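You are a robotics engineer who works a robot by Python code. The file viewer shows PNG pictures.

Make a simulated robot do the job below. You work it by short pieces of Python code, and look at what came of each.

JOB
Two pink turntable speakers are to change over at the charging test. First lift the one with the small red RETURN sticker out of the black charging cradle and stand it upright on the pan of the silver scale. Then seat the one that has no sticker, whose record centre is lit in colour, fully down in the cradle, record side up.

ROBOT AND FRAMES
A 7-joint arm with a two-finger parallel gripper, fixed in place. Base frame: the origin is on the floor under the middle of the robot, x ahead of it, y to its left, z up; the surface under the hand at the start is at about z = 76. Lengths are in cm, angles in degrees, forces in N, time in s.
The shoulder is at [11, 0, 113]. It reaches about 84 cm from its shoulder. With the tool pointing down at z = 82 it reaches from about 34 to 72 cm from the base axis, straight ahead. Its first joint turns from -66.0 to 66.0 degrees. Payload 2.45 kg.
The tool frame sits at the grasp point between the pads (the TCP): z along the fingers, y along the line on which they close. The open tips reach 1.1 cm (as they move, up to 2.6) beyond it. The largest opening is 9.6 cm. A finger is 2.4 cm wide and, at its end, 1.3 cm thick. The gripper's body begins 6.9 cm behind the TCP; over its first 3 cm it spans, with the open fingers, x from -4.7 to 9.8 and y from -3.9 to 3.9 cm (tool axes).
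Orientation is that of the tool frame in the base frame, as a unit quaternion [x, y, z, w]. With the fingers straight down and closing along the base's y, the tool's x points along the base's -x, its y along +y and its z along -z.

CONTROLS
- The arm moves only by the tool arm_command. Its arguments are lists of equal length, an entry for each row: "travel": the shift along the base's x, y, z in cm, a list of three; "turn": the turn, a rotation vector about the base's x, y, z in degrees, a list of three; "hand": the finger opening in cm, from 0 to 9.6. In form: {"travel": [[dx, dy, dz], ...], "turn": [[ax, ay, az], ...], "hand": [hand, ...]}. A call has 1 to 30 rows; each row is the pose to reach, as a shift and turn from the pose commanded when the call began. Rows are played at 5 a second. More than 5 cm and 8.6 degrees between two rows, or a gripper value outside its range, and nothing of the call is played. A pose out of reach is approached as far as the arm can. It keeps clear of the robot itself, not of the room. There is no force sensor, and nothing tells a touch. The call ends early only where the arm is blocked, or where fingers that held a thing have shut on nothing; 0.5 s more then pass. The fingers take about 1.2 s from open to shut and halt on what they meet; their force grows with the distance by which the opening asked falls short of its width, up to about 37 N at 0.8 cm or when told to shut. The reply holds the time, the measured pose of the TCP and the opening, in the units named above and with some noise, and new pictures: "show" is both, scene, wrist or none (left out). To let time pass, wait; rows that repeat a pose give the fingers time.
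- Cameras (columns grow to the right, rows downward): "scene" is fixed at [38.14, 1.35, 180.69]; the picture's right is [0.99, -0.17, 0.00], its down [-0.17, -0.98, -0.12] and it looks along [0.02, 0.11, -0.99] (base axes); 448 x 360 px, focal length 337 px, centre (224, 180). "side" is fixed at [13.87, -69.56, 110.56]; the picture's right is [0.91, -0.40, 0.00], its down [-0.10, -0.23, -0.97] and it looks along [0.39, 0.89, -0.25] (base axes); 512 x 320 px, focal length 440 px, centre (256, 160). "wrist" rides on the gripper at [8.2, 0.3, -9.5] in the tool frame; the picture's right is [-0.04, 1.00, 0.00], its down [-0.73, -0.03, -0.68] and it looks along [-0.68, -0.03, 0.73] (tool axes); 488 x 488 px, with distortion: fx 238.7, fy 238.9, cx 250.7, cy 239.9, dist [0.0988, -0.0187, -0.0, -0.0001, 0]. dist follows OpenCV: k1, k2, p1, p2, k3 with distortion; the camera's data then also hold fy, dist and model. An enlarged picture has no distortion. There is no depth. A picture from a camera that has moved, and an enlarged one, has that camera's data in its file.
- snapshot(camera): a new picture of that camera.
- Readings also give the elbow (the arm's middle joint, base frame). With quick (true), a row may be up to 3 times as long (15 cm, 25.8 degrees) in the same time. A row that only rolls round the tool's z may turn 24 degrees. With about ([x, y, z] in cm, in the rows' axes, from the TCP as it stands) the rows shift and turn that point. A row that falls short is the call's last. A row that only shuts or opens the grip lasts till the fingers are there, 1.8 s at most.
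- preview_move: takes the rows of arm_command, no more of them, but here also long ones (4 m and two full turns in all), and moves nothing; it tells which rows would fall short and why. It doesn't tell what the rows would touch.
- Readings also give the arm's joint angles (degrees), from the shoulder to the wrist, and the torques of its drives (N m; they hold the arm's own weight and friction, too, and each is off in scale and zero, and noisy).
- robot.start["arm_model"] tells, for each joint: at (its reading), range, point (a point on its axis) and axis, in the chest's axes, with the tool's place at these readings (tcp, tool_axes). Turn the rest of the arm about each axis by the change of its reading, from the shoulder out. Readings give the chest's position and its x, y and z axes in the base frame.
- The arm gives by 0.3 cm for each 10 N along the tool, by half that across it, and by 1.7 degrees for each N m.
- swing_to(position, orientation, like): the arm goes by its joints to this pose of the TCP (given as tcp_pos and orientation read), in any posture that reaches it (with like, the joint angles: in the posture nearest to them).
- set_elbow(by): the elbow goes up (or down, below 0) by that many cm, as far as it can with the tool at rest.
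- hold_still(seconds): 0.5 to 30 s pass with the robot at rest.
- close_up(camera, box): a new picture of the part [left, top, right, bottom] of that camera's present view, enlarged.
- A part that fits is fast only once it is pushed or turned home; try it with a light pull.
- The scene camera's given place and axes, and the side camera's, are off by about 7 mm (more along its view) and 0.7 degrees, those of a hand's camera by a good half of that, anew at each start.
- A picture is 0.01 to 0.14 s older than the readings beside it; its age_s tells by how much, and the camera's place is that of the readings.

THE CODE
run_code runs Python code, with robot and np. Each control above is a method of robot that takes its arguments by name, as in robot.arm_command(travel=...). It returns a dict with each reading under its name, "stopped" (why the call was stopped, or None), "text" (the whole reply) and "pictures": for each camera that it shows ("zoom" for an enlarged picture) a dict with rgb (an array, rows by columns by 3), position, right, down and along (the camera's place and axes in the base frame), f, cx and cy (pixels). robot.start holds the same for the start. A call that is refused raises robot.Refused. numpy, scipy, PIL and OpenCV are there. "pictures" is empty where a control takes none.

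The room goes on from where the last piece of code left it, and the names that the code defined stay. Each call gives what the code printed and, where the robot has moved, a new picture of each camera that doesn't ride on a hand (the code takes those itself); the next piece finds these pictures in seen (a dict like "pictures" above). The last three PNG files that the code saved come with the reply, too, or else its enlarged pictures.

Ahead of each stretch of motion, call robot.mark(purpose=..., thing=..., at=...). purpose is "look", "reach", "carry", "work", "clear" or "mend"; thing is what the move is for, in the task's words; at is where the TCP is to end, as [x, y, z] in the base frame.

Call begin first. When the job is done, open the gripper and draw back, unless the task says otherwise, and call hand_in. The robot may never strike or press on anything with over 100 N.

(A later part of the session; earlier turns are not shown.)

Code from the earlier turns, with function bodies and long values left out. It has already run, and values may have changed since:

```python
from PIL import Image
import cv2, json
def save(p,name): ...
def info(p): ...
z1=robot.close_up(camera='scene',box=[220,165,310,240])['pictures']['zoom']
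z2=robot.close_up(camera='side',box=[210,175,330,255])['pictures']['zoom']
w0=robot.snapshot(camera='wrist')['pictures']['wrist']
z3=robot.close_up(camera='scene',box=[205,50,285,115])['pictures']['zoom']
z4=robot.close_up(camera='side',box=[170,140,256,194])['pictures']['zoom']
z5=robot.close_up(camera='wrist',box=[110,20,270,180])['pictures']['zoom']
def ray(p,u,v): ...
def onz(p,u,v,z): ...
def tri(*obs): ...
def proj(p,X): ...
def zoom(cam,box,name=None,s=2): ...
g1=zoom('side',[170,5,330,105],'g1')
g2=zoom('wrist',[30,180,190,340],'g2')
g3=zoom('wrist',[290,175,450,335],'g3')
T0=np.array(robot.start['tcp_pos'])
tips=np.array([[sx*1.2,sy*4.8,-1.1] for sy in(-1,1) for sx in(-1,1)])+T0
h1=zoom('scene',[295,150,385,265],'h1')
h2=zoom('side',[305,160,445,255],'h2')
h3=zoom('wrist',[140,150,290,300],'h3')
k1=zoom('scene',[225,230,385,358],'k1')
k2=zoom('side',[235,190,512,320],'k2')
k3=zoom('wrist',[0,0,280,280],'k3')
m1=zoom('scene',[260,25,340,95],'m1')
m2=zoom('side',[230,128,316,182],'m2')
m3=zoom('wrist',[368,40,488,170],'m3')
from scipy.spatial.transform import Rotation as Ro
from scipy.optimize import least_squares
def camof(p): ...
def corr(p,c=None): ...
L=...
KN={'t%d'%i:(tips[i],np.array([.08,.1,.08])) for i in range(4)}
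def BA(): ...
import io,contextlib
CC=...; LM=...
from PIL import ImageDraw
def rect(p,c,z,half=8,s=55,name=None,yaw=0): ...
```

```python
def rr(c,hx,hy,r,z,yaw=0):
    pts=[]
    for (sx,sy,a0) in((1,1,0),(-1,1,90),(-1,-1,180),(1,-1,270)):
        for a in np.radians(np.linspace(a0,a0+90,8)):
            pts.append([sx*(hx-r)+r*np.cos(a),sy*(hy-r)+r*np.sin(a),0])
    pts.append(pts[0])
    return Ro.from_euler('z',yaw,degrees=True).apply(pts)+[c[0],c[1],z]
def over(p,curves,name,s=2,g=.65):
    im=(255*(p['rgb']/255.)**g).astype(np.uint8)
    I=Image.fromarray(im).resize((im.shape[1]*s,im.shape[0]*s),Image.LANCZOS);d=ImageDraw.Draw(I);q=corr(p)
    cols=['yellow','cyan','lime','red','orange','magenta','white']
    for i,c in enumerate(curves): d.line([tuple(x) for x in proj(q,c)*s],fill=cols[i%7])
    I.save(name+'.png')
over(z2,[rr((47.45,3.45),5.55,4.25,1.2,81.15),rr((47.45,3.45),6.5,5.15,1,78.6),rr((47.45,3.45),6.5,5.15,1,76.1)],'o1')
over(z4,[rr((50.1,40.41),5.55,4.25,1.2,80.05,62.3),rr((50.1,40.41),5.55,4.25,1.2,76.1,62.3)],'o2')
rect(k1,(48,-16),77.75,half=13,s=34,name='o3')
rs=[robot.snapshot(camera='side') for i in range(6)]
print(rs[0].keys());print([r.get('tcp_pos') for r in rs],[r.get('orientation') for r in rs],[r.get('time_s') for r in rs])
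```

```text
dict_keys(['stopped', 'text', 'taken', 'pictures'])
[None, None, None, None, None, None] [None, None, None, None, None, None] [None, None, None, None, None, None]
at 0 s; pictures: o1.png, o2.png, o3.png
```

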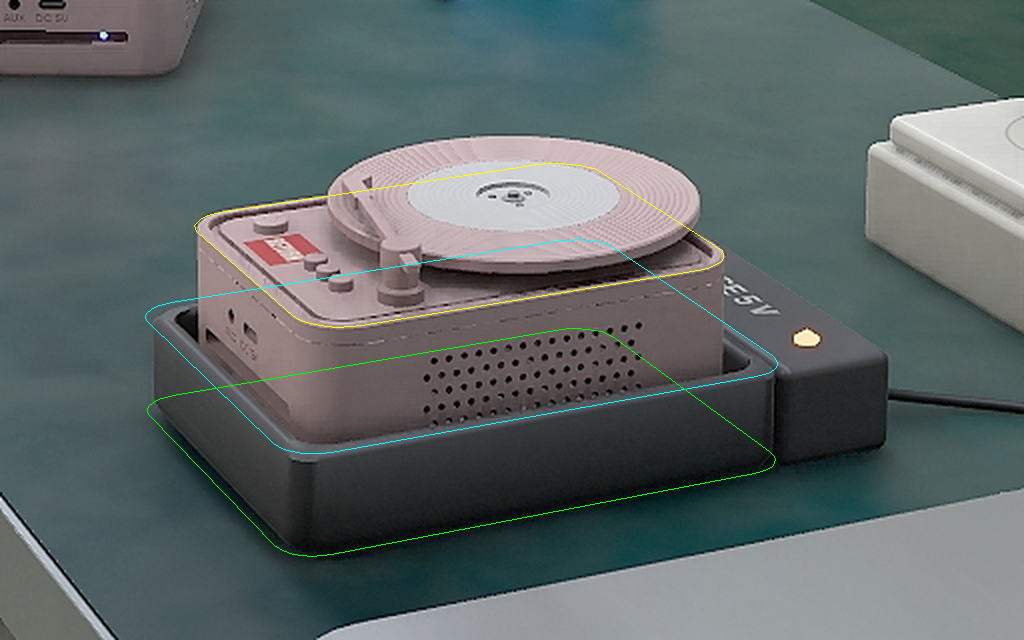

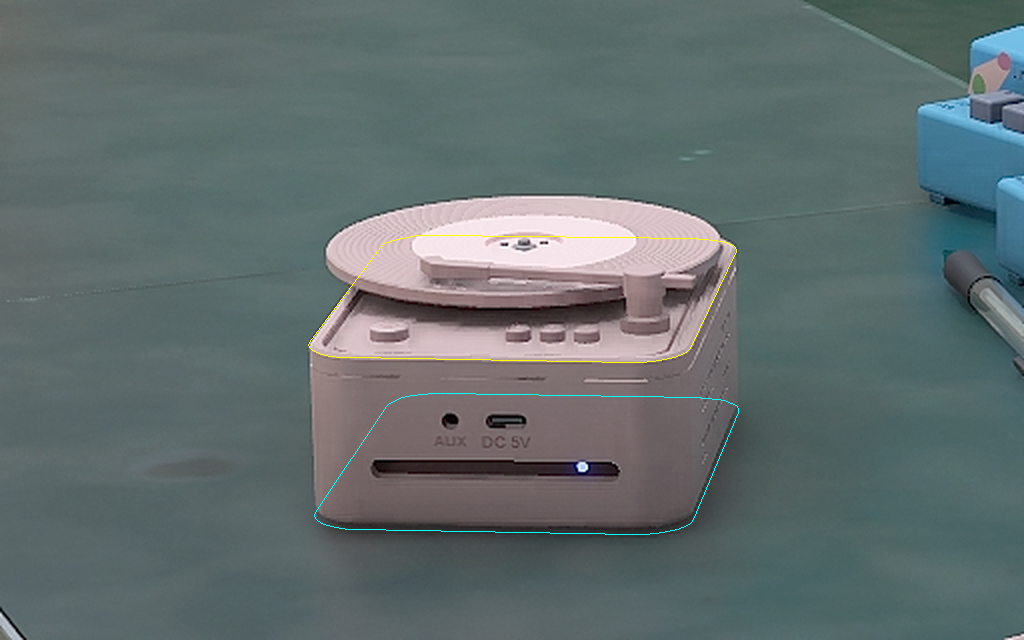

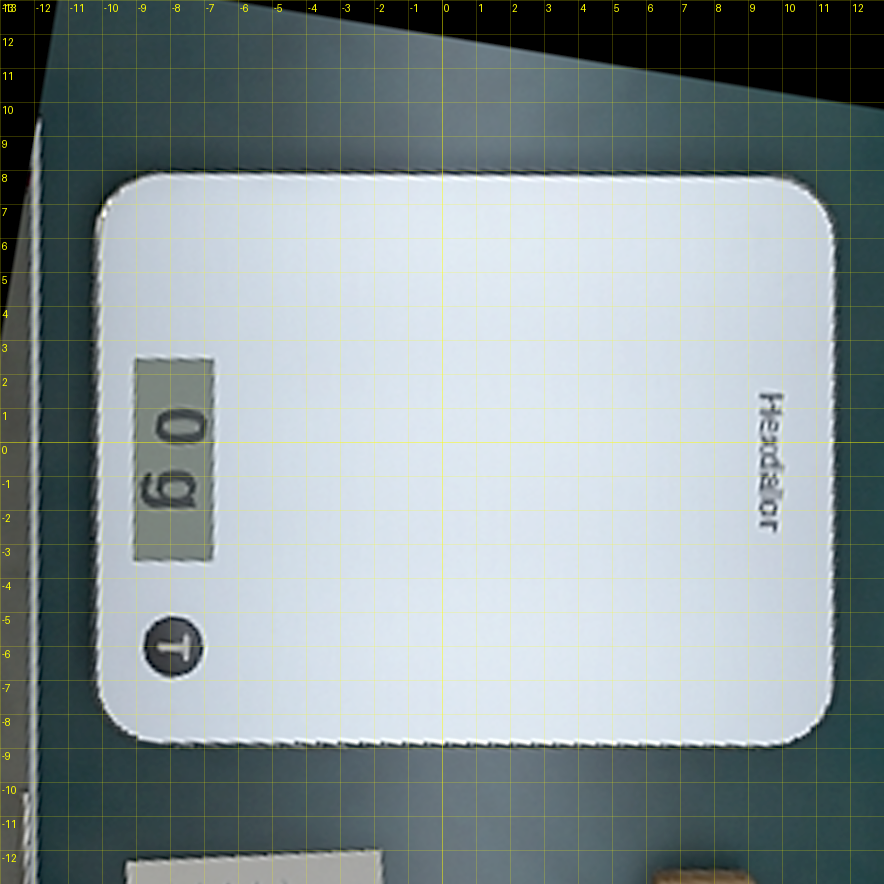

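```python
from scipy.ndimage import gaussian_filter1d
CMD={'p':np.array(robot.start['tcp_pos'],float),'yaw':0.0,'h':9.6}
def plan(wps,yaw=None,hand=None,step=3.5,blend=2.0,yr=(0,1),nmin=3):
    P=np.vstack([CMD['p']]+[np.array(w,float) for w in wps])
    s=np.r_[0,np.cumsum(np.linalg.norm(np.diff(P,axis=0),axis=1))]
    t=np.linspace(0,s[-1],600);D=np.c_[[np.interp(t,s,P[:,i]) for i in range(3)]].T
    if len(P)>2:
        E=np.vstack([2*D[0]-D[:0:-1],D,2*D[-1]-D[-2::-1]])
        D=gaussian_filter1d(E,blend/(t[1]-t[0]),axis=0)[599:1199]
    l=np.r_[0,np.cumsum(np.linalg.norm(np.diff(D,axis=0),axis=1))]
    dy=0 if yaw is None else yaw-CMD['yaw']
    n=min(30,max(nmin,int(np.ceil(1.5*l[-1]/step))))
    u=np.arange(1,n+1)/n;u=u*u*(3-2*u)
    Q=np.c_[[np.interp(u*l[-1],l,D[:,i]) for i in range(3)]].T
    Q[-1]=P[-1]
    w=np.clip((u-yr[0])/(yr[1]-yr[0]),0,1)
    h=CMD['h'] if hand is None else hand
    return dict(travel=(Q-CMD['p']).round(3).tolist(),turn=[[0,0,float(dy*k)] for k in w],hand=[h]*n)
def play(rows,show='none'):
    global last
    r=robot.arm_command(**rows,show=show) if show!='none' else robot.arm_command(**rows)
    CMD['p']=CMD['p']+rows['travel'][-1];CMD['yaw']+=rows['turn'][-1][2];CMD['h']=rows['hand'][-1]
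    e=(Ro.from_quat(r['orientation'])*Ro.from_quat([0,1,0,0]).inv()).as_euler('xyz',degrees=True)
    print('t',r['time_s'],'stop',r['stopped'],'cmd',CMD['p'].round(2),round(CMD['yaw'],2),'tcp',r['tcp_pos'],'eul',e.round(2),'gap',r['finger_gap'],'tq',r['joint torques'])
    last=r;return r
def grip(h,n=1): return play(dict(travel=[[0,0,0]]*n,turn=[[0,0,0]]*n,hand=[h]*n))
rows=plan([(45.65,3.46,91),(45.65,3.46,85.5)],yaw=-0.3)
print(robot.preview_move(**rows)['text'])
robot.mark(purpose='reach',thing='speaker with the red RETURN sticker',at=[45.65,3.46,80.5])
play(rows)
w1=robot.snapshot(camera='wrist')['pictures']['wrist']
w1z=zoom('wrist',[100,60,400,360])
over(w1z,[rr((47.45,3.45),5.55,4.25,1.2,81.15),rr((47.45,3.45),6.5,5.15,1,78.6)],'o1')
save(w1,'w1.png')
```

```text
every row is in reach
t 2.2 stop None cmd [45.65  3.46 85.5 ] -0.3 tcp [45.75, 3.81, 85.33] eul [ 0.11 -0.11 -0.  ] gap 9.6 tq [-0.6, -8.31, -1.21, -2.05, -0.12, -0.03, 0.08]
at 2 s; pictures: scene, side, o1.png, w1.png
```

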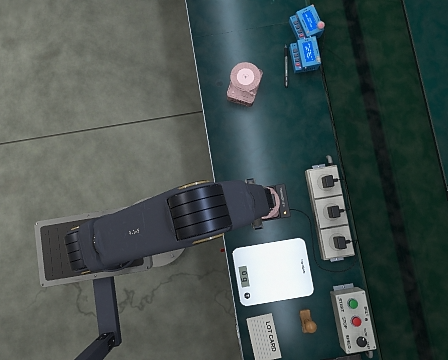

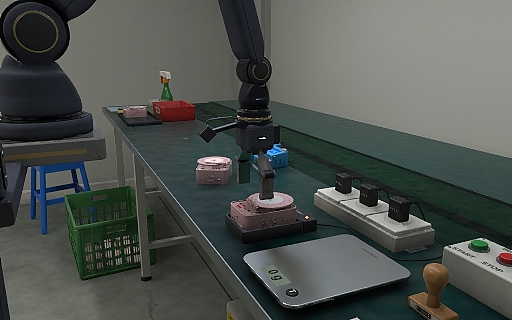

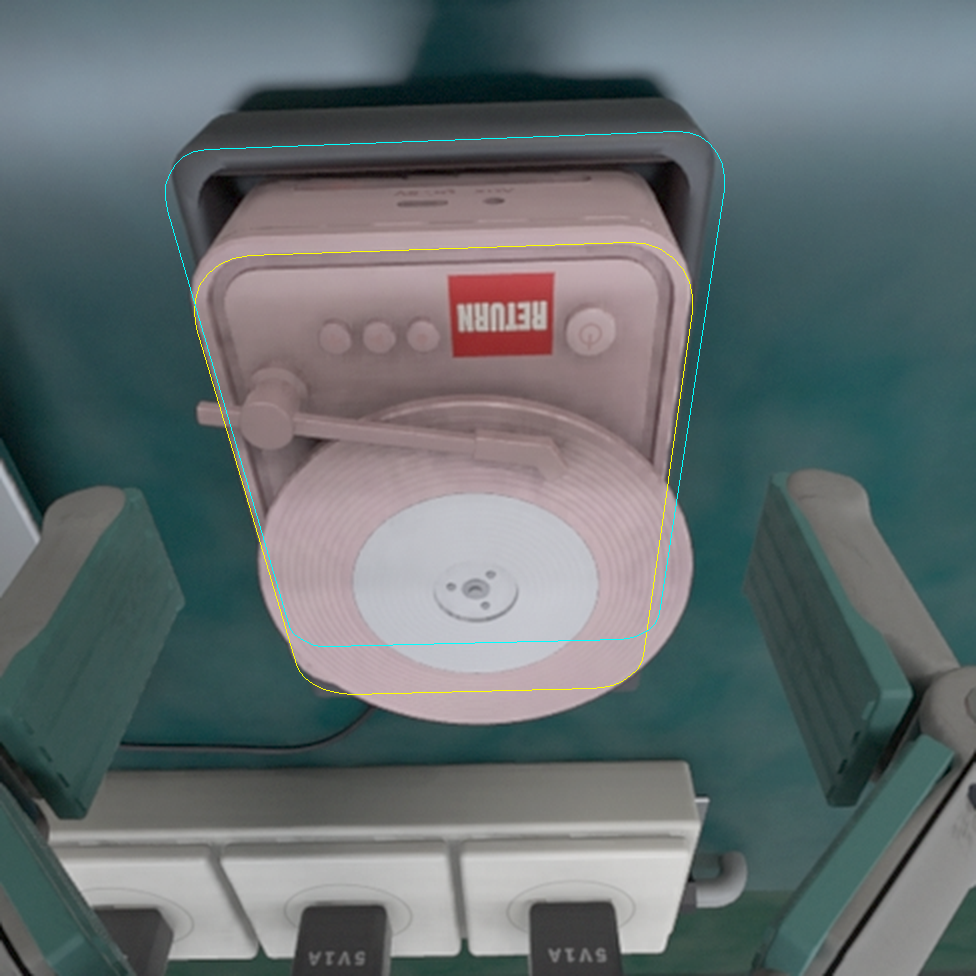

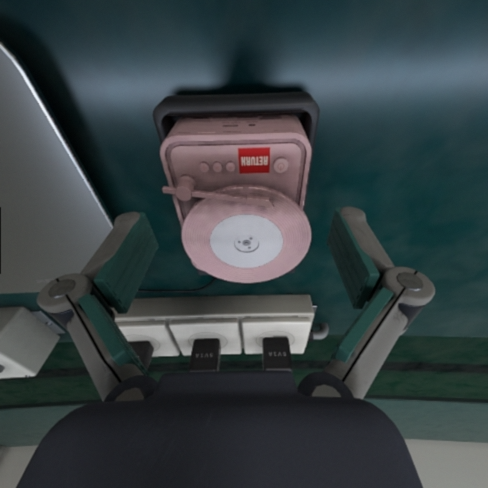

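```python
R0=Ro.from_quat(robot.start['orientation']).as_matrix()
Rc0=R0.T@np.c_[w0['right'],w0['down'],w0['along']];pc0=R0.T@(w0['position']-T0)
def tcpof(p):
    R=np.c_[p['right'],p['down'],p['along']]@Rc0.T
    return (p['position']-R@pc0).round(2),(Ro.from_matrix(R)*Ro.from_quat([0,1,0,0]).inv()).as_euler('xyz',degrees=True).round(2)
print(pc0,tcpof(w1),tcpof(w1z))
for i in range(3): print(tcpof(robot.snapshot(camera='wrist')['pictures']['wrist']))
print(last['text'])
L['Ac'].append((w1z,475,589));L['Apow'].append((w1z,590,335));L['Apiv'].append((w1z,266,425))
with contextlib.redirect_stdout(io.StringIO()) as so: CC,LM=BA()
print('\n'.join(so.getvalue().split('\n')[:4]));print(CC.round(2));print({k:LM[k].round(2) for k in('Bc','Bpow','Bpiv','led','d1','T')})
s1=zoom('side',[195,150,345,245],'s1')
```

```text
[ 8.1610244   0.3789756  -9.49560205] (array([45.48,  3.64, 85.34]), array([ 0.16, -0.03, -0.02])) (array([45.48,  3.64, 85.34]), array([ 0.16, -0.03, -0.02]))
(array([45.48,  3.64, 85.34]), array([ 0.16, -0.03, -0.02]))
(array([45.48,  3.64, 85.34]), array([ 0.16, -0.03, -0.02]))
(array([45.48,  3.64, 85.34]), array([ 0.16, -0.03, -0.02]))
time_s: 2.2
tcp_pos: [45.75, 3.81, 85.33]
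orientation: [0.0, 1.0, 0.001, 0.001]
finger_gap: 9.6
joint angles: [-6.8, 42.7, -0.8, 121.0, 1.9, 16.2, 4.4]
joint torques: [-0.6, -8.31, -1.21, -2.05, -0.12, -0.03, 0.08]
elbow: [34.98, 3.12, 134.7]
joints allow a turn about the tool's z of: [230.0, -240.0]
chest position: [10.87, -0.06, 112.93]
chest axes: [[1.0, 0.0, 0.0], [0.0, 1.0, 0.0], [0.0, 0.0, 1.0]]
Ac [49.07  3.72 81.59] [[-0.07, 0.04], [-0.0, 0.03], [-0.01, 0.05]]
Apow [43.45  6.   81.07] [[0.01, 0.01], [0.0, -0.01], [0.03, -0.01], [-0.02, -0.0]]
Apiv [44.44  0.29 82.12] [[0.03, 0.02], [-0.01, -0.0], [-0.01, -0.03], [0.03, 0.01]]
led [55.19 -0.33 78.24] [[0.01, -0.02], [-0.01, -0.0], [-0.01, 0.02], [-0.02, -0.01], [-0.01, 0.02], [-0.02, 0.02]]
[[-0.17 -0.23  0.78 -0.61 -0.61 -0.03]
 [-0.48  0.34 -1.66  0.18  0.15  0.4 ]
 [ 0.43 -0.46  0.11  0.5   0.3  -0.08]]
{'Bc': array([50.49, 42.48, 80.58]), 'Bpow': array([45.94, 38.61, 79.94]), 'Bpiv': array([51.45, 36.89, 81.06]), 'led': array([55.19, -0.33, 78.24]), 'd1': array([ 41.08, -13.91,  77.35]), 'T': array([ 39.82, -22.41,  77.6 ])}
at 2 s; pictures: s1.png
```

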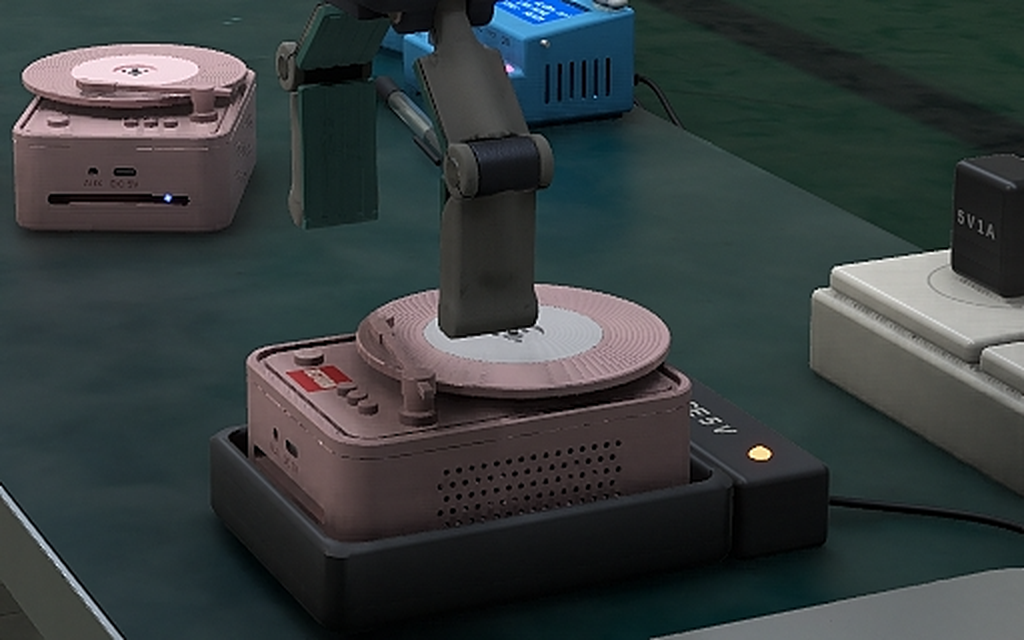

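```python
# poses: (tcp, R) from the wrist camera's data; pictures are tied to a pose
POS=[];PIC={}
def addpose(w,pics):
    R=np.c_[w['right'],w['down'],w['along']]@Rc0.T
    R=Ro.from_matrix(R).as_matrix()
    POS.append((w['position']-R@np.array([8.18,0.33,-9.5]),R))
    for p in pics: PIC[id(p)]=len(POS)-1
    return len(POS)-1
addpose(w0,[w0,z5,g1,g2,g3,h3,k3,m3,z1]);addpose(w1,[w1,w1z,s1])
TL={'hub':L.pop('hub')+[(s1,457,170)],'t0':L.pop('t0'),'t1':L.pop('t1'),'t2':L.pop('t2')+[(s1,303,227)],'t3':L.pop('t3')+[(s1,378,219)]}
def fix(p,c,dp):
    q=corr(p,c)
    if camof(p)==2 and id(p) in PIC and PIC[id(p)]<len(dp):
        k=PIC[id(p)];dR=Ro.from_rotvec(np.radians(dp[k][3:])).as_matrix()
        q['position']=POS[k][0]+dp[k][:3]+dR@(q['position']-POS[k][0])
        for a in('right','down','along'): q[a]=dR@q[a]
    return q
def BA2(show=()):
    names=list(L);K=len(POS)
    X0=[tri(*[(corr(p),u/2,v/2) for p,u,v in L[n]])[0] for n in names]
    sig=np.array([[.5,.5,1,.45,.45,.45]]*2+[[.3,.3,.4,.28,.28,.28]])
    g0=np.array([1.17,4.8,1.1,1.35,-6.1,-3.55]);gs=np.array([.06,.06,.05,1,1,1])
    def f(x,rep=False):
        c=x[:18].reshape(3,6);g=x[18:24];dp=x[24:24+6*K].reshape(K,6);X=x[24+6*K:].reshape(-1,3)
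        r=[(c/sig).ravel(),(g-g0)/gs,(dp/[.08,.08,.08,.1,.1,.1]).ravel()];cache={}
        def res(p,u,v,P):
            if id(p) not in cache: cache[id(p)]=fix(p,c,dp)
            q=cache[id(p)];d=(P-q['position'])@q['along']
            ee=(proj(q,P)[0]-[u/2,v/2])*d/p['f'];r.append(ee/0.04);return ee.round(2).tolist()
        for n,P in zip(names,X):
            e=[res(p,u,v,P) for p,u,v in L[n]]
            if rep and (n in show or np.abs(e).max()>.08): print(n,P.round(2),e)
        G={'t0':[g[0],-g[1],g[2]],'t1':[-g[0],-g[1],g[2]],'t2':[g[0],g[1],g[2]],'t3':[-g[0],g[1],g[2]],'hub':g[3:]}
        for n in TL:
            e=[]
            for p,u,v in TL[n]:
                k=PIC[id(p)]
                e.append(res(p,u,v,POS[k][0]+dp[k][:3]+Ro.from_rotvec(np.radians(dp[k][3:])).apply(POS[k][1]@np.array(G[n]))))
            if rep and np.abs(e).max()>.08: print(n,e)
        if rep: print(c.round(2),g.round(2),dp.round(2),[(POS[k][0]+dp[k][:3]).round(2) for k in range(K)],sep='\n')
        return np.concatenate(r)
    s=least_squares(f,np.r_[CC.ravel(),g0,np.zeros(6*K),np.ravel(X0)],loss='soft_l1',f_scale=2)
    f(s.x,True)
    return s.x[:18].reshape(3,6),s.x[24:24+6*K].reshape(K,6),dict(zip(names,s.x[24+6*K:].reshape(-1,3)))
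CC,DP,LM=BA2(('Ac','Apow','Apiv','led','Bc','Bpow','Bpiv','d1','d2','s1','pen'))
```

```text
Ac [49.03  3.8  81.79] [[-0.07, 0.05], [-0.01, 0.02], [-0.0, 0.05]]
Apow [43.47  6.05 81.27] [[0.02, 0.02], [0.01, -0.01], [0.01, 0.0], [0.0, -0.02]]
Apiv [44.45  0.41 82.31] [[0.03, 0.01], [-0.01, -0.01], [-0.0, -0.02], [0.01, -0.0]]
led [55.11 -0.21 78.49] [[0.01, -0.02], [-0.01, -0.0], [-0.01, 0.02], [-0.02, -0.01], [-0.01, 0.02], [-0.02, 0.02]]
s1 [68.41 11.97 76.21] [[0.0, 0.0], [0.0, 0.0]]
d1 [ 41.13 -13.69  77.58] [[-0.0, 0.01], [0.08, -0.02], [0.03, -0.07]]
d2 [ 38.78 -13.62  77.67] [[-0.01, 0.04], [-0.05, -0.0], [0.01, 0.04]]
Bc [50.43 42.25 80.76] [[0.01, 0.0], [-0.01, 0.0]]
Bpow [45.92 38.4  80.12] [[0.01, 0.0], [-0.01, -0.0]]
Bpiv [51.37 36.7  81.25] [[0.02, -0.0], [-0.02, -0.0], [-0.01, -0.01]]
pen [63.14 38.28 76.42] [[-0.01, 0.0], [0.03, -0.01], [0.01, -0.02]]
[[-0.3  -0.28  1.42 -0.62 -0.51 -0.08]
 [-0.54  0.22 -0.88  0.19  0.15  0.24]
 [ 0.5  -0.5   0.17  0.32  0.27 -0.17]]
[ 1.22  4.87  1.09  1.3  -6.12 -3.63]
[[-0.07 -0.01 -0.02  0.03  0.02 -0.02]
 [ 0.1   0.    0.03 -0.01  0.01  0.04]]
[array([ 47.34,   9.78, 104.26]), array([45.59,  3.69, 85.36])]
at 2 s; pictures: none, as the robot has not moved
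```

```python
robot.mark(purpose='reach',thing='speaker with the red RETURN sticker',at=[45.52,3.48,80.4])
play(plan([(45.58,3.33,83.5),(45.58,3.33,80.52)],step=2,blend=.6))
w2=robot.snapshot(camera='wrist')['pictures']['wrist'];print(tcpof(w2))
w2z=zoom('wrist',[90,80,410,400],'w2z')
s2=zoom('side',[210,170,330,250],'s2')
```

```text
t 3.4 stop None cmd [45.58  3.33 80.52] -0.3 tcp [45.59, 3.5, 80.31] eul [0.11 0.   0.  ] gap 9.6 tq [0.0, -8.89, -1.13, -1.4, -0.12, -0.08, 0.01]
(array([45.52,  3.41, 80.33]), array([ 0.13, -0.09, -0.09]))
at 3 s; pictures: scene, side, w2z.png, s2.png
```

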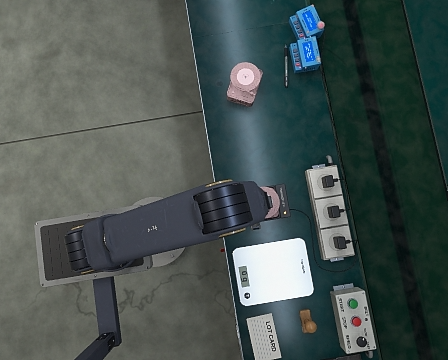

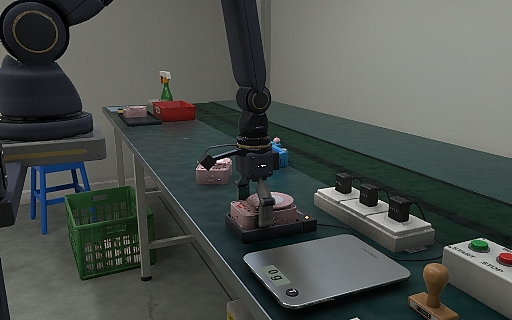

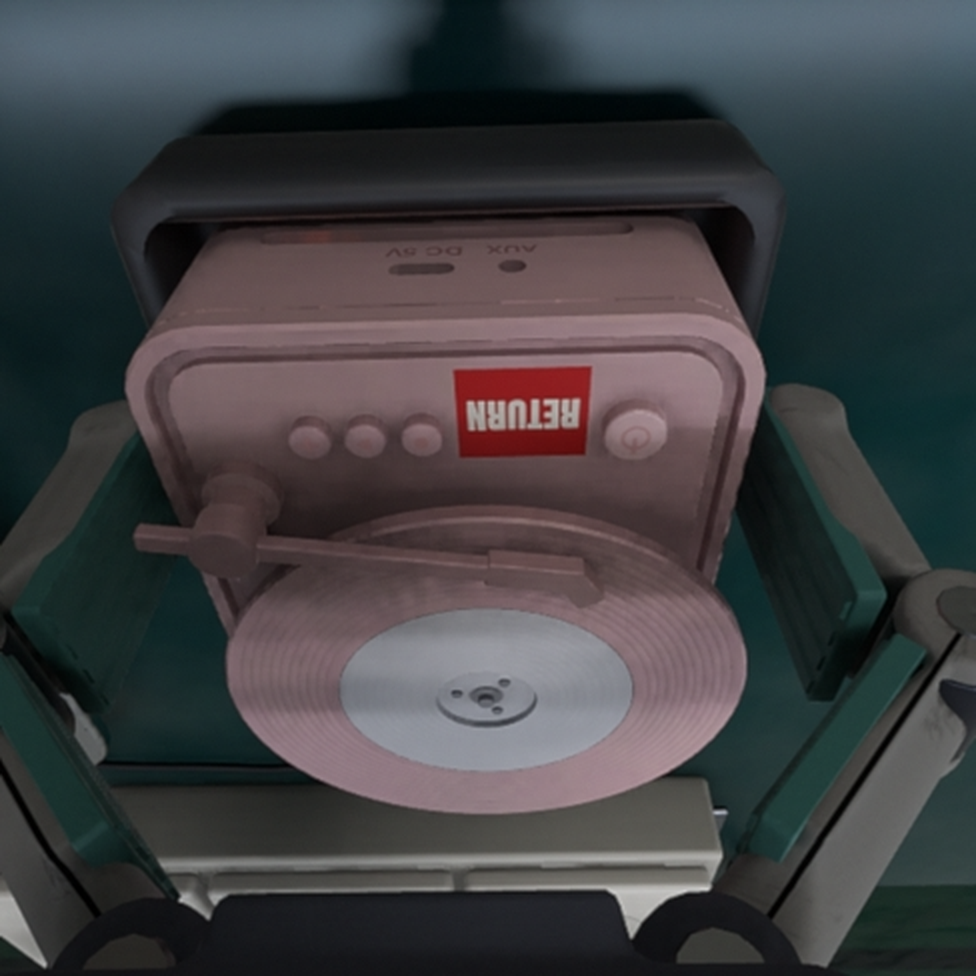

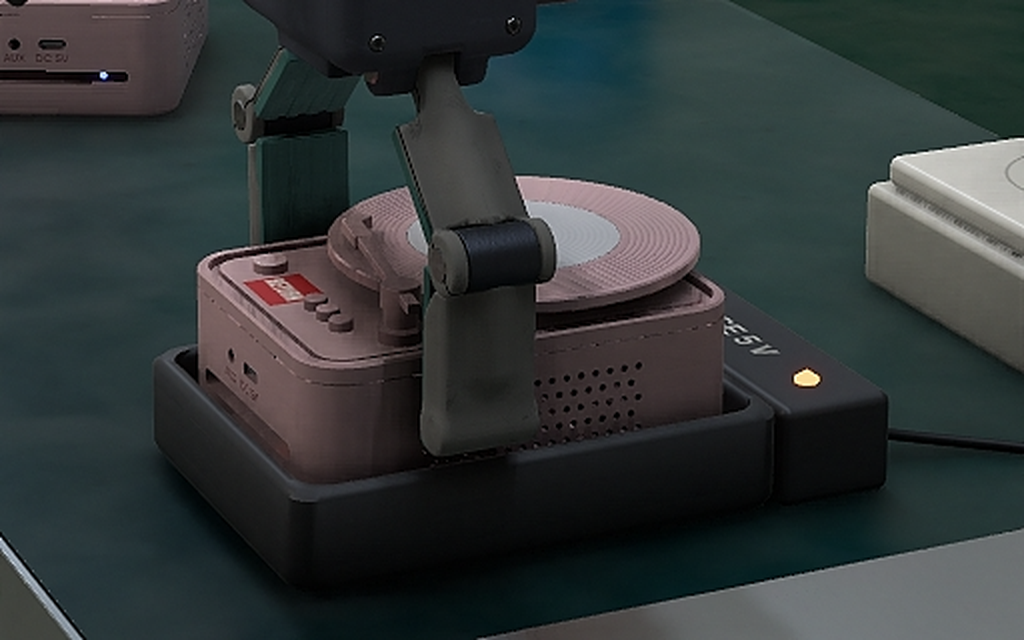

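```python
grip(7.6)
w3=robot.snapshot(camera='wrist')['pictures']['wrist'];print(tcpof(w3))
w3z=zoom('wrist',[90,80,410,400],'w3z')
s3=zoom('side',[210,170,330,250],'s3')
```

```text
t 4.4 stop None cmd [45.58  3.33 80.52] -0.3 tcp [45.66, 3.46, 80.34] eul [-0.11 -0.11 -0.34] gap 8.56 tq [-0.11, -8.04, -1.14, -1.87, -0.11, -0.15, 0.0]
(array([45.5 ,  3.41, 80.42]), array([ 0.13, -0.05, -0.4 ]))
at 4 s; pictures: scene, side, w3z.png, s3.png
```

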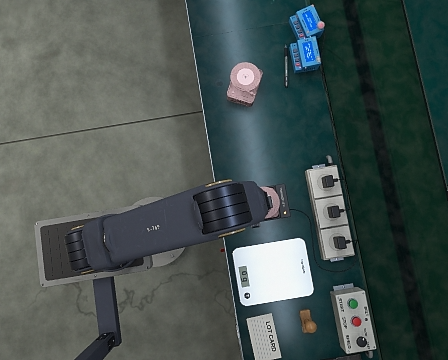

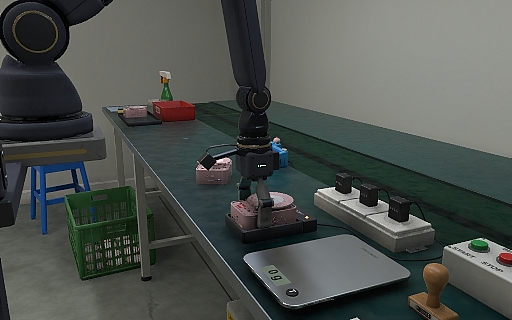

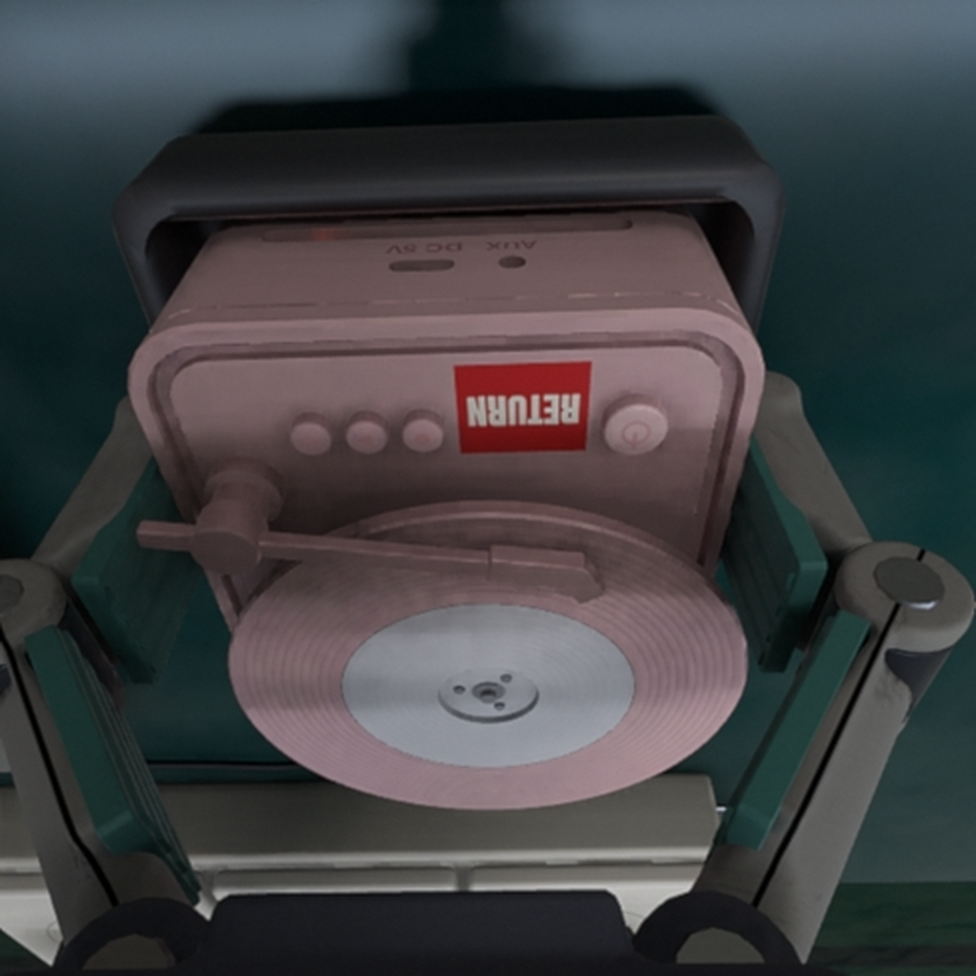

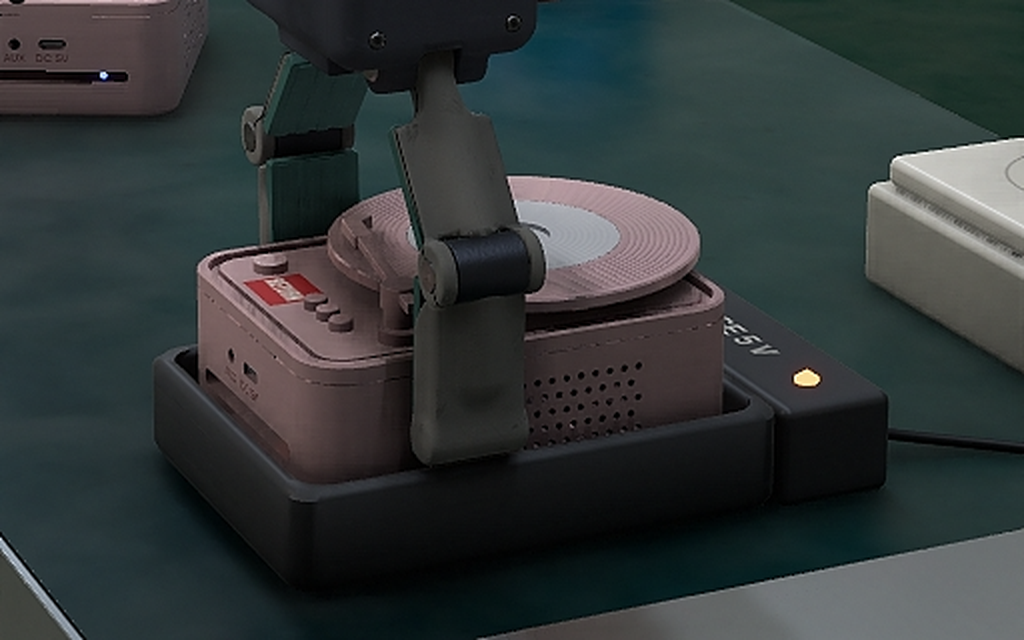

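```python
GA=CMD['p'].copy()
robot.mark(purpose='carry',thing='speaker with the red RETURN sticker, to the pan of the silver scale',at=[48.0,-16.6,80.85])
play(plan([(45.58,3.36,84.6)],step=1.6))
w4z=zoom('wrist',[90,80,410,400],'w4z');print(tcpof(w4z))
s4=zoom('side',[210,170,330,250],'s4')
```

```text
t 5.7 stop None cmd [45.58  3.36 84.6 ] -0.3 tcp [45.48, 3.43, 84.59] eul [-0.11 -0.   -0.34] gap 8.56 tq [0.21, -8.77, -0.95, -2.25, -0.14, -0.11, -0.03]
(array([45.36,  3.43, 84.54]), array([ 0.19, -0.1 , -0.36]))
at 6 s; pictures: scene, side, w4z.png, s4.png
```

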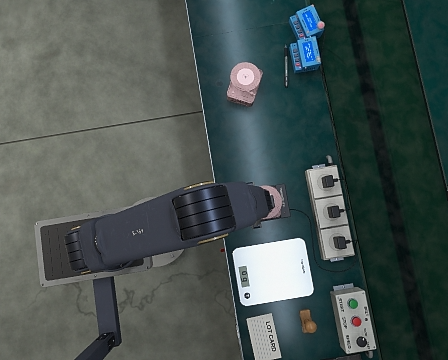

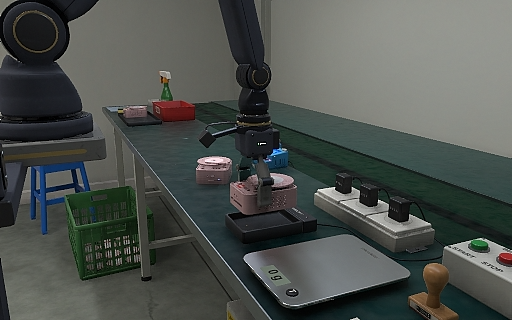

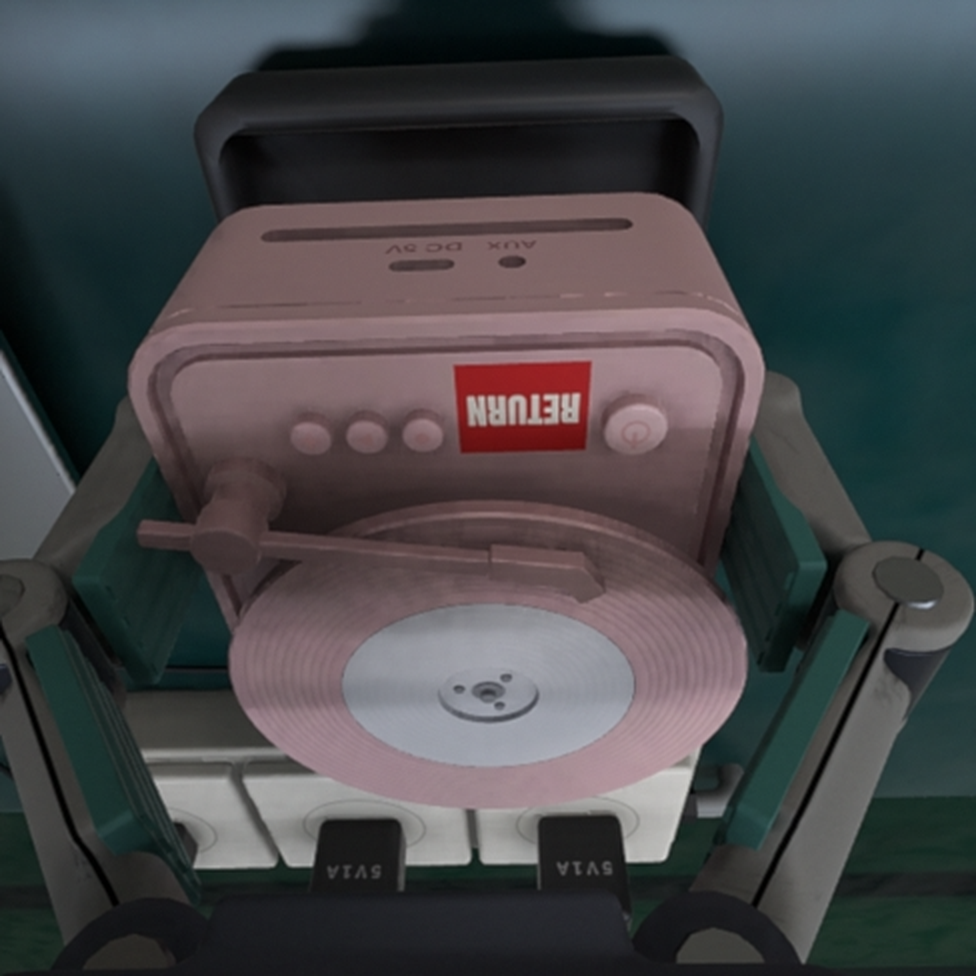

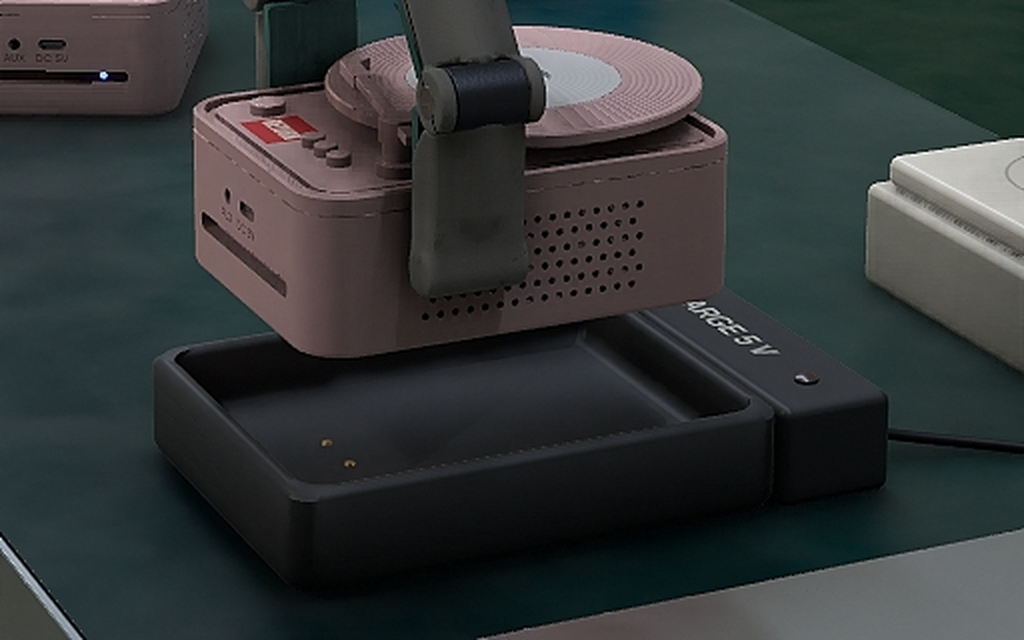

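```python
rows=plan([(46.2,-2,85.4),(48.1,-16.65,85.2),(48.1,-16.65,80.97)],step=3,blend=1.5)
print(np.array(rows['travel'])[-6:]+CMD['p'],robot.preview_move(**rows)['text'])
play(rows)
w5z=zoom('wrist',[90,40,410,360],'w5z');print(tcpof(w5z))
s5=zoom('side',[240,195,420,310],'s5')
```

```text
[[ 47.387 -11.152  85.275]
 [ 47.74  -13.878  85.219]
 [ 48.031 -16.118  84.543]
 [ 48.096 -16.618  82.712]
 [ 48.1   -16.647  81.433]
 [ 48.1   -16.65   80.97 ]] every row is in reach
t 8.4 stop None cmd [ 48.1  -16.65  80.97] -0.3 tcp [48.29, -16.54, 80.99] eul [-0.11 -0.   -0.34] gap 8.56 tq [-0.14, -9.54, -0.77, -2.38, -0.22, 0.21, -0.02]
(array([ 47.84, -16.54,  81.03]), array([ 0.16,  0.03, -0.4 ]))
at 8 s; pictures: scene, side, w5z.png, s5.png
```

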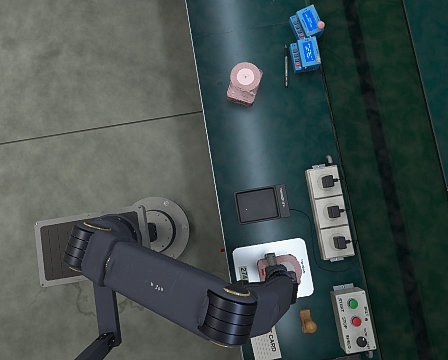

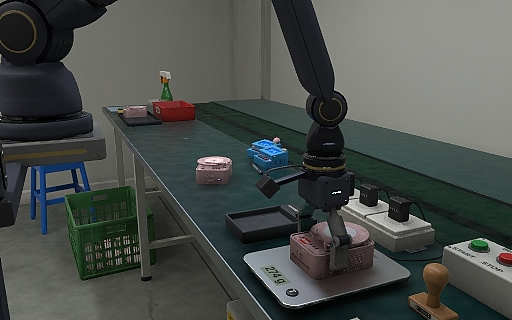

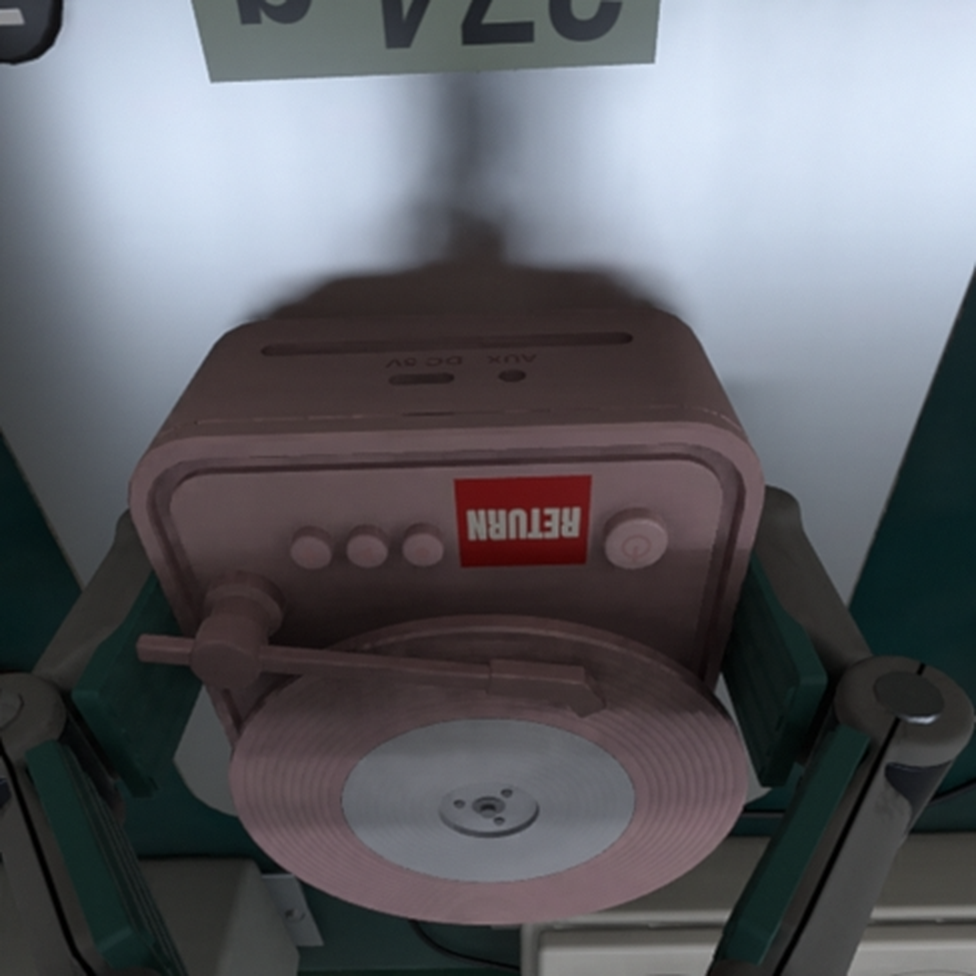

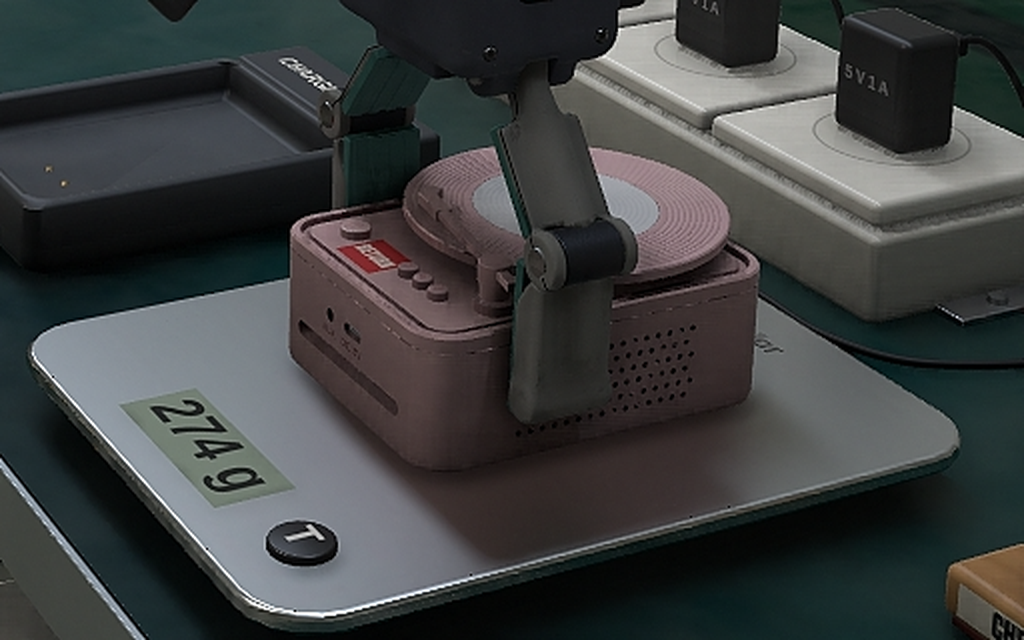

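```python
c1=zoom('scene',[222,172,302,236]);rect(c1,(47.3,3.48),78.45,name='c1')
robot.mark(purpose='clear',thing='speaker with the red RETURN sticker',at=[48.1,-16.65,85.5])
grip(9.6)
assert last['finger_gap']>9.4
rows=plan([(48.1,-16.65,89.5),(49.2,39.05,89.0),(49.2,39.05,84.3)],yaw=62.3,step=4.4,blend=1.6,yr=(.12,.88))
print((np.array(rows['travel'])+CMD['p']).round(1)[:8],robot.preview_move(**rows)['text'])
robot.mark(purpose='reach',thing='speaker with no sticker and a lit record centre',at=[49.16,39.03,79.25])
play(rows)
w6=robot.snapshot(camera='wrist')['pictures']['wrist'];print(tcpof(w6))
w6z=zoom('wrist',[100,60,400,360],'w6z')
s6=zoom('side',[160,112,280,192],'s6')
```

```text
t 9.2 stop None cmd [ 48.1  -16.65  80.97] -0.3 tcp [48.18, -16.45, 80.84] eul [-0.11 -0.   -0.34] gap 9.59 tq [-0.45, -9.4, -0.7, -2.41, -0.12, 0.01, 0.06]
[[ 48.1 -16.7  81.3]
 [ 48.1 -16.7  82.4]
 [ 48.1 -16.7  84.1]
 [ 48.1 -16.6  86.3]
 [ 48.1 -15.9  88.9]
 [ 48.2 -12.9  89.5]
 [ 48.2  -9.3  89.4]
 [ 48.3  -5.5  89.4]] every row is in reach
t 14.2 stop None cmd [49.2  39.05 84.3 ] 62.3 tcp [49.4, 38.97, 84.3] eul [6.000e-02 1.000e-01 6.226e+01] gap 9.59 tq [-0.32, -11.18, 0.07, -4.08, -0.16, -0.07, 0.04]
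(array([49.32, 39.07, 84.29]), array([ 2.600e-01, -1.000e-02,  6.218e+01]))
at 14 s; pictures: scene, side, c1.png, w6z.png, s6.png
```

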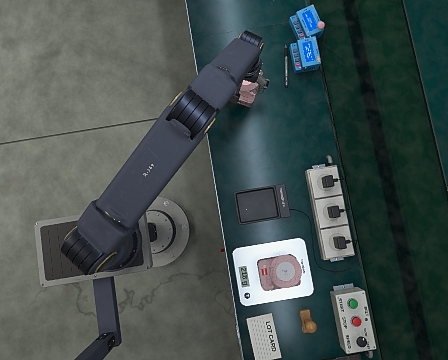

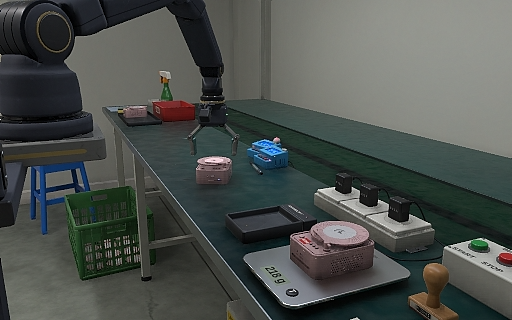

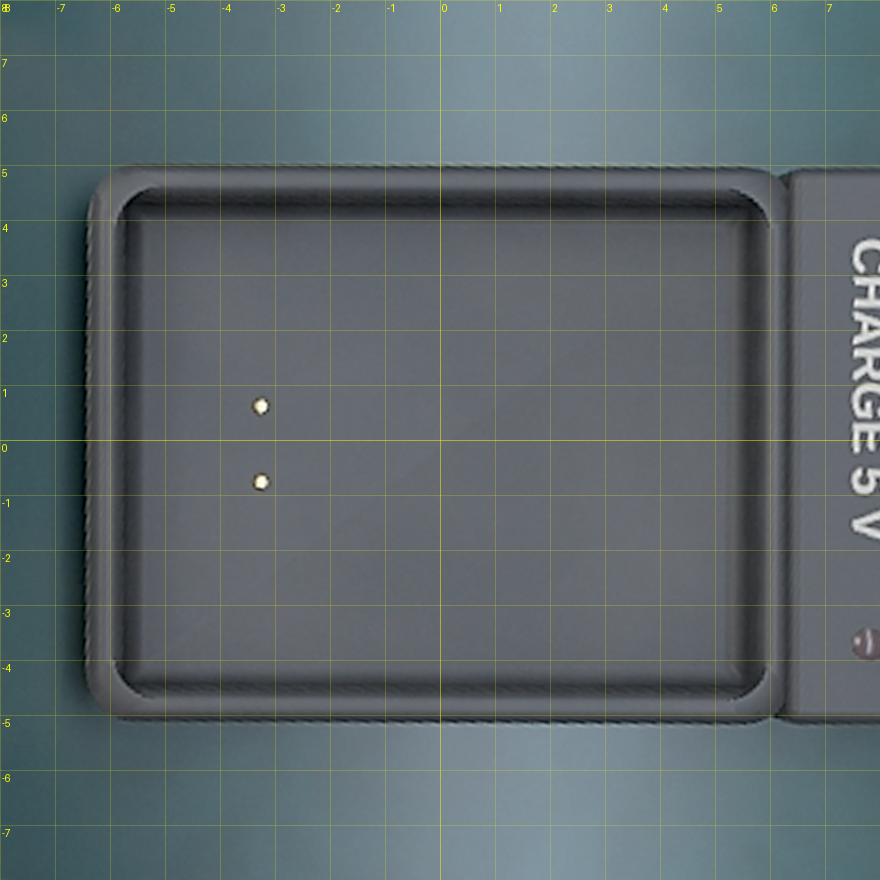

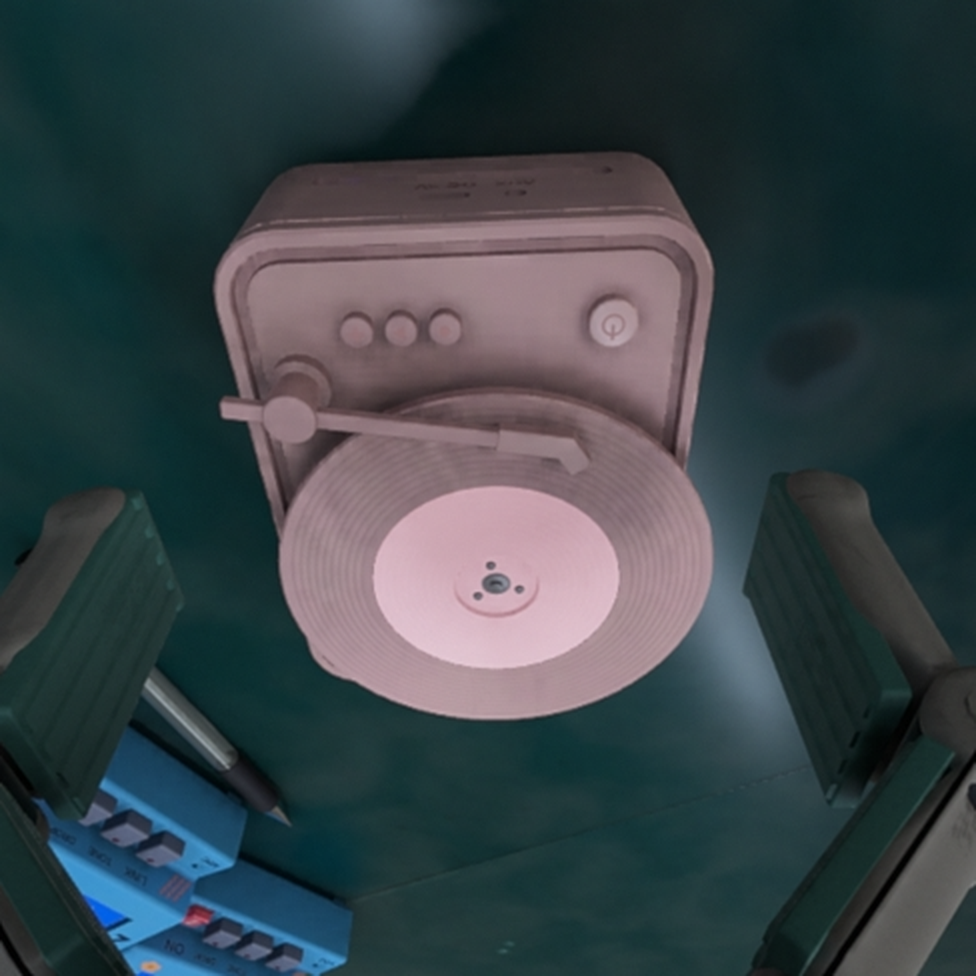

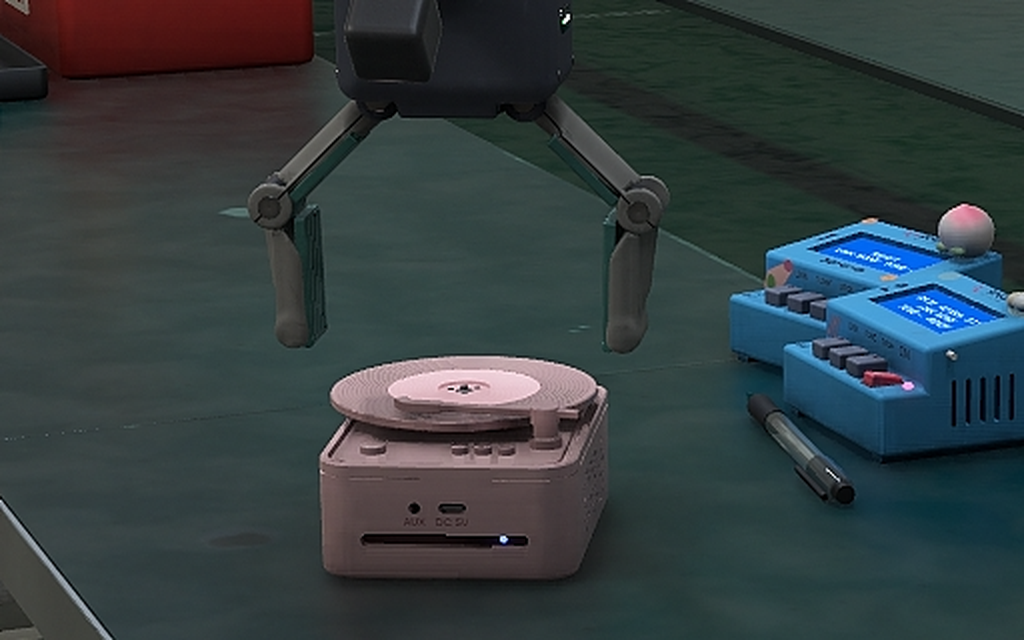

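```python
# speaker model, origin at body top centre
M=np.array([[-3.84,2.57,.25],[-3.84,-.34,.25],[-3.84,-1.11,.25],[-3.84,-1.88,.25],[-2.84,-3.06,1.33],[1.72,.34,.82]])
def intool(p):
    q=dict(p);v=CC[2]
    q['position']=np.array([8.18,.33,-9.5])+Rc0@v[:3]
    q['right'],q['down'],q['along']=(Rc0@Ro.from_rotvec(np.radians(v[3:])).as_matrix()).T
    return q
def pnp(p,uv):
    q=intool(p);uv=np.array(uv)/2
    def f(x): return (proj(q,(Ro.from_euler('z',x[3],degrees=True).apply(M)+x[:3])*[-1,1,-1])-uv).ravel()
    s=least_squares(f,[1.8,0,-2,0]);return s.x.round(2),np.abs(s.fun).max().round(1)
print('A pre',pnp(w1z,[(590,335),(423,337),(379,338),(334,339),(266,425),(475,589)]))
print('A open',pnp(w2z,[(636,438),(422,440),(365,441),(309,442),(227,540),(486,697)]))
print('A grip',pnp(w3z,[(635,433),(423,436),(366,437),(310,439),(228,537),(488,692)]))
print('B pre',pnp(w6z,[(613,324),(445,329),(401,331),(356,332),(289,419),(496,583)]))
```

```text
A pre (array([ 1.73, -0.25, -4.42, -0.4 ]), np.float64(1.0))
A open (array([ 1.94, -0.03,  0.62, -0.85]), np.float64(3.9))
A grip (array([ 1.93, -0.  ,  0.54, -0.47]), np.float64(3.6))
B pre (array([ 1.61,  0.2 , -4.47,  0.39]), np.float64(0.9))
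at 14 s; pictures: none, as the robot has not moved
```

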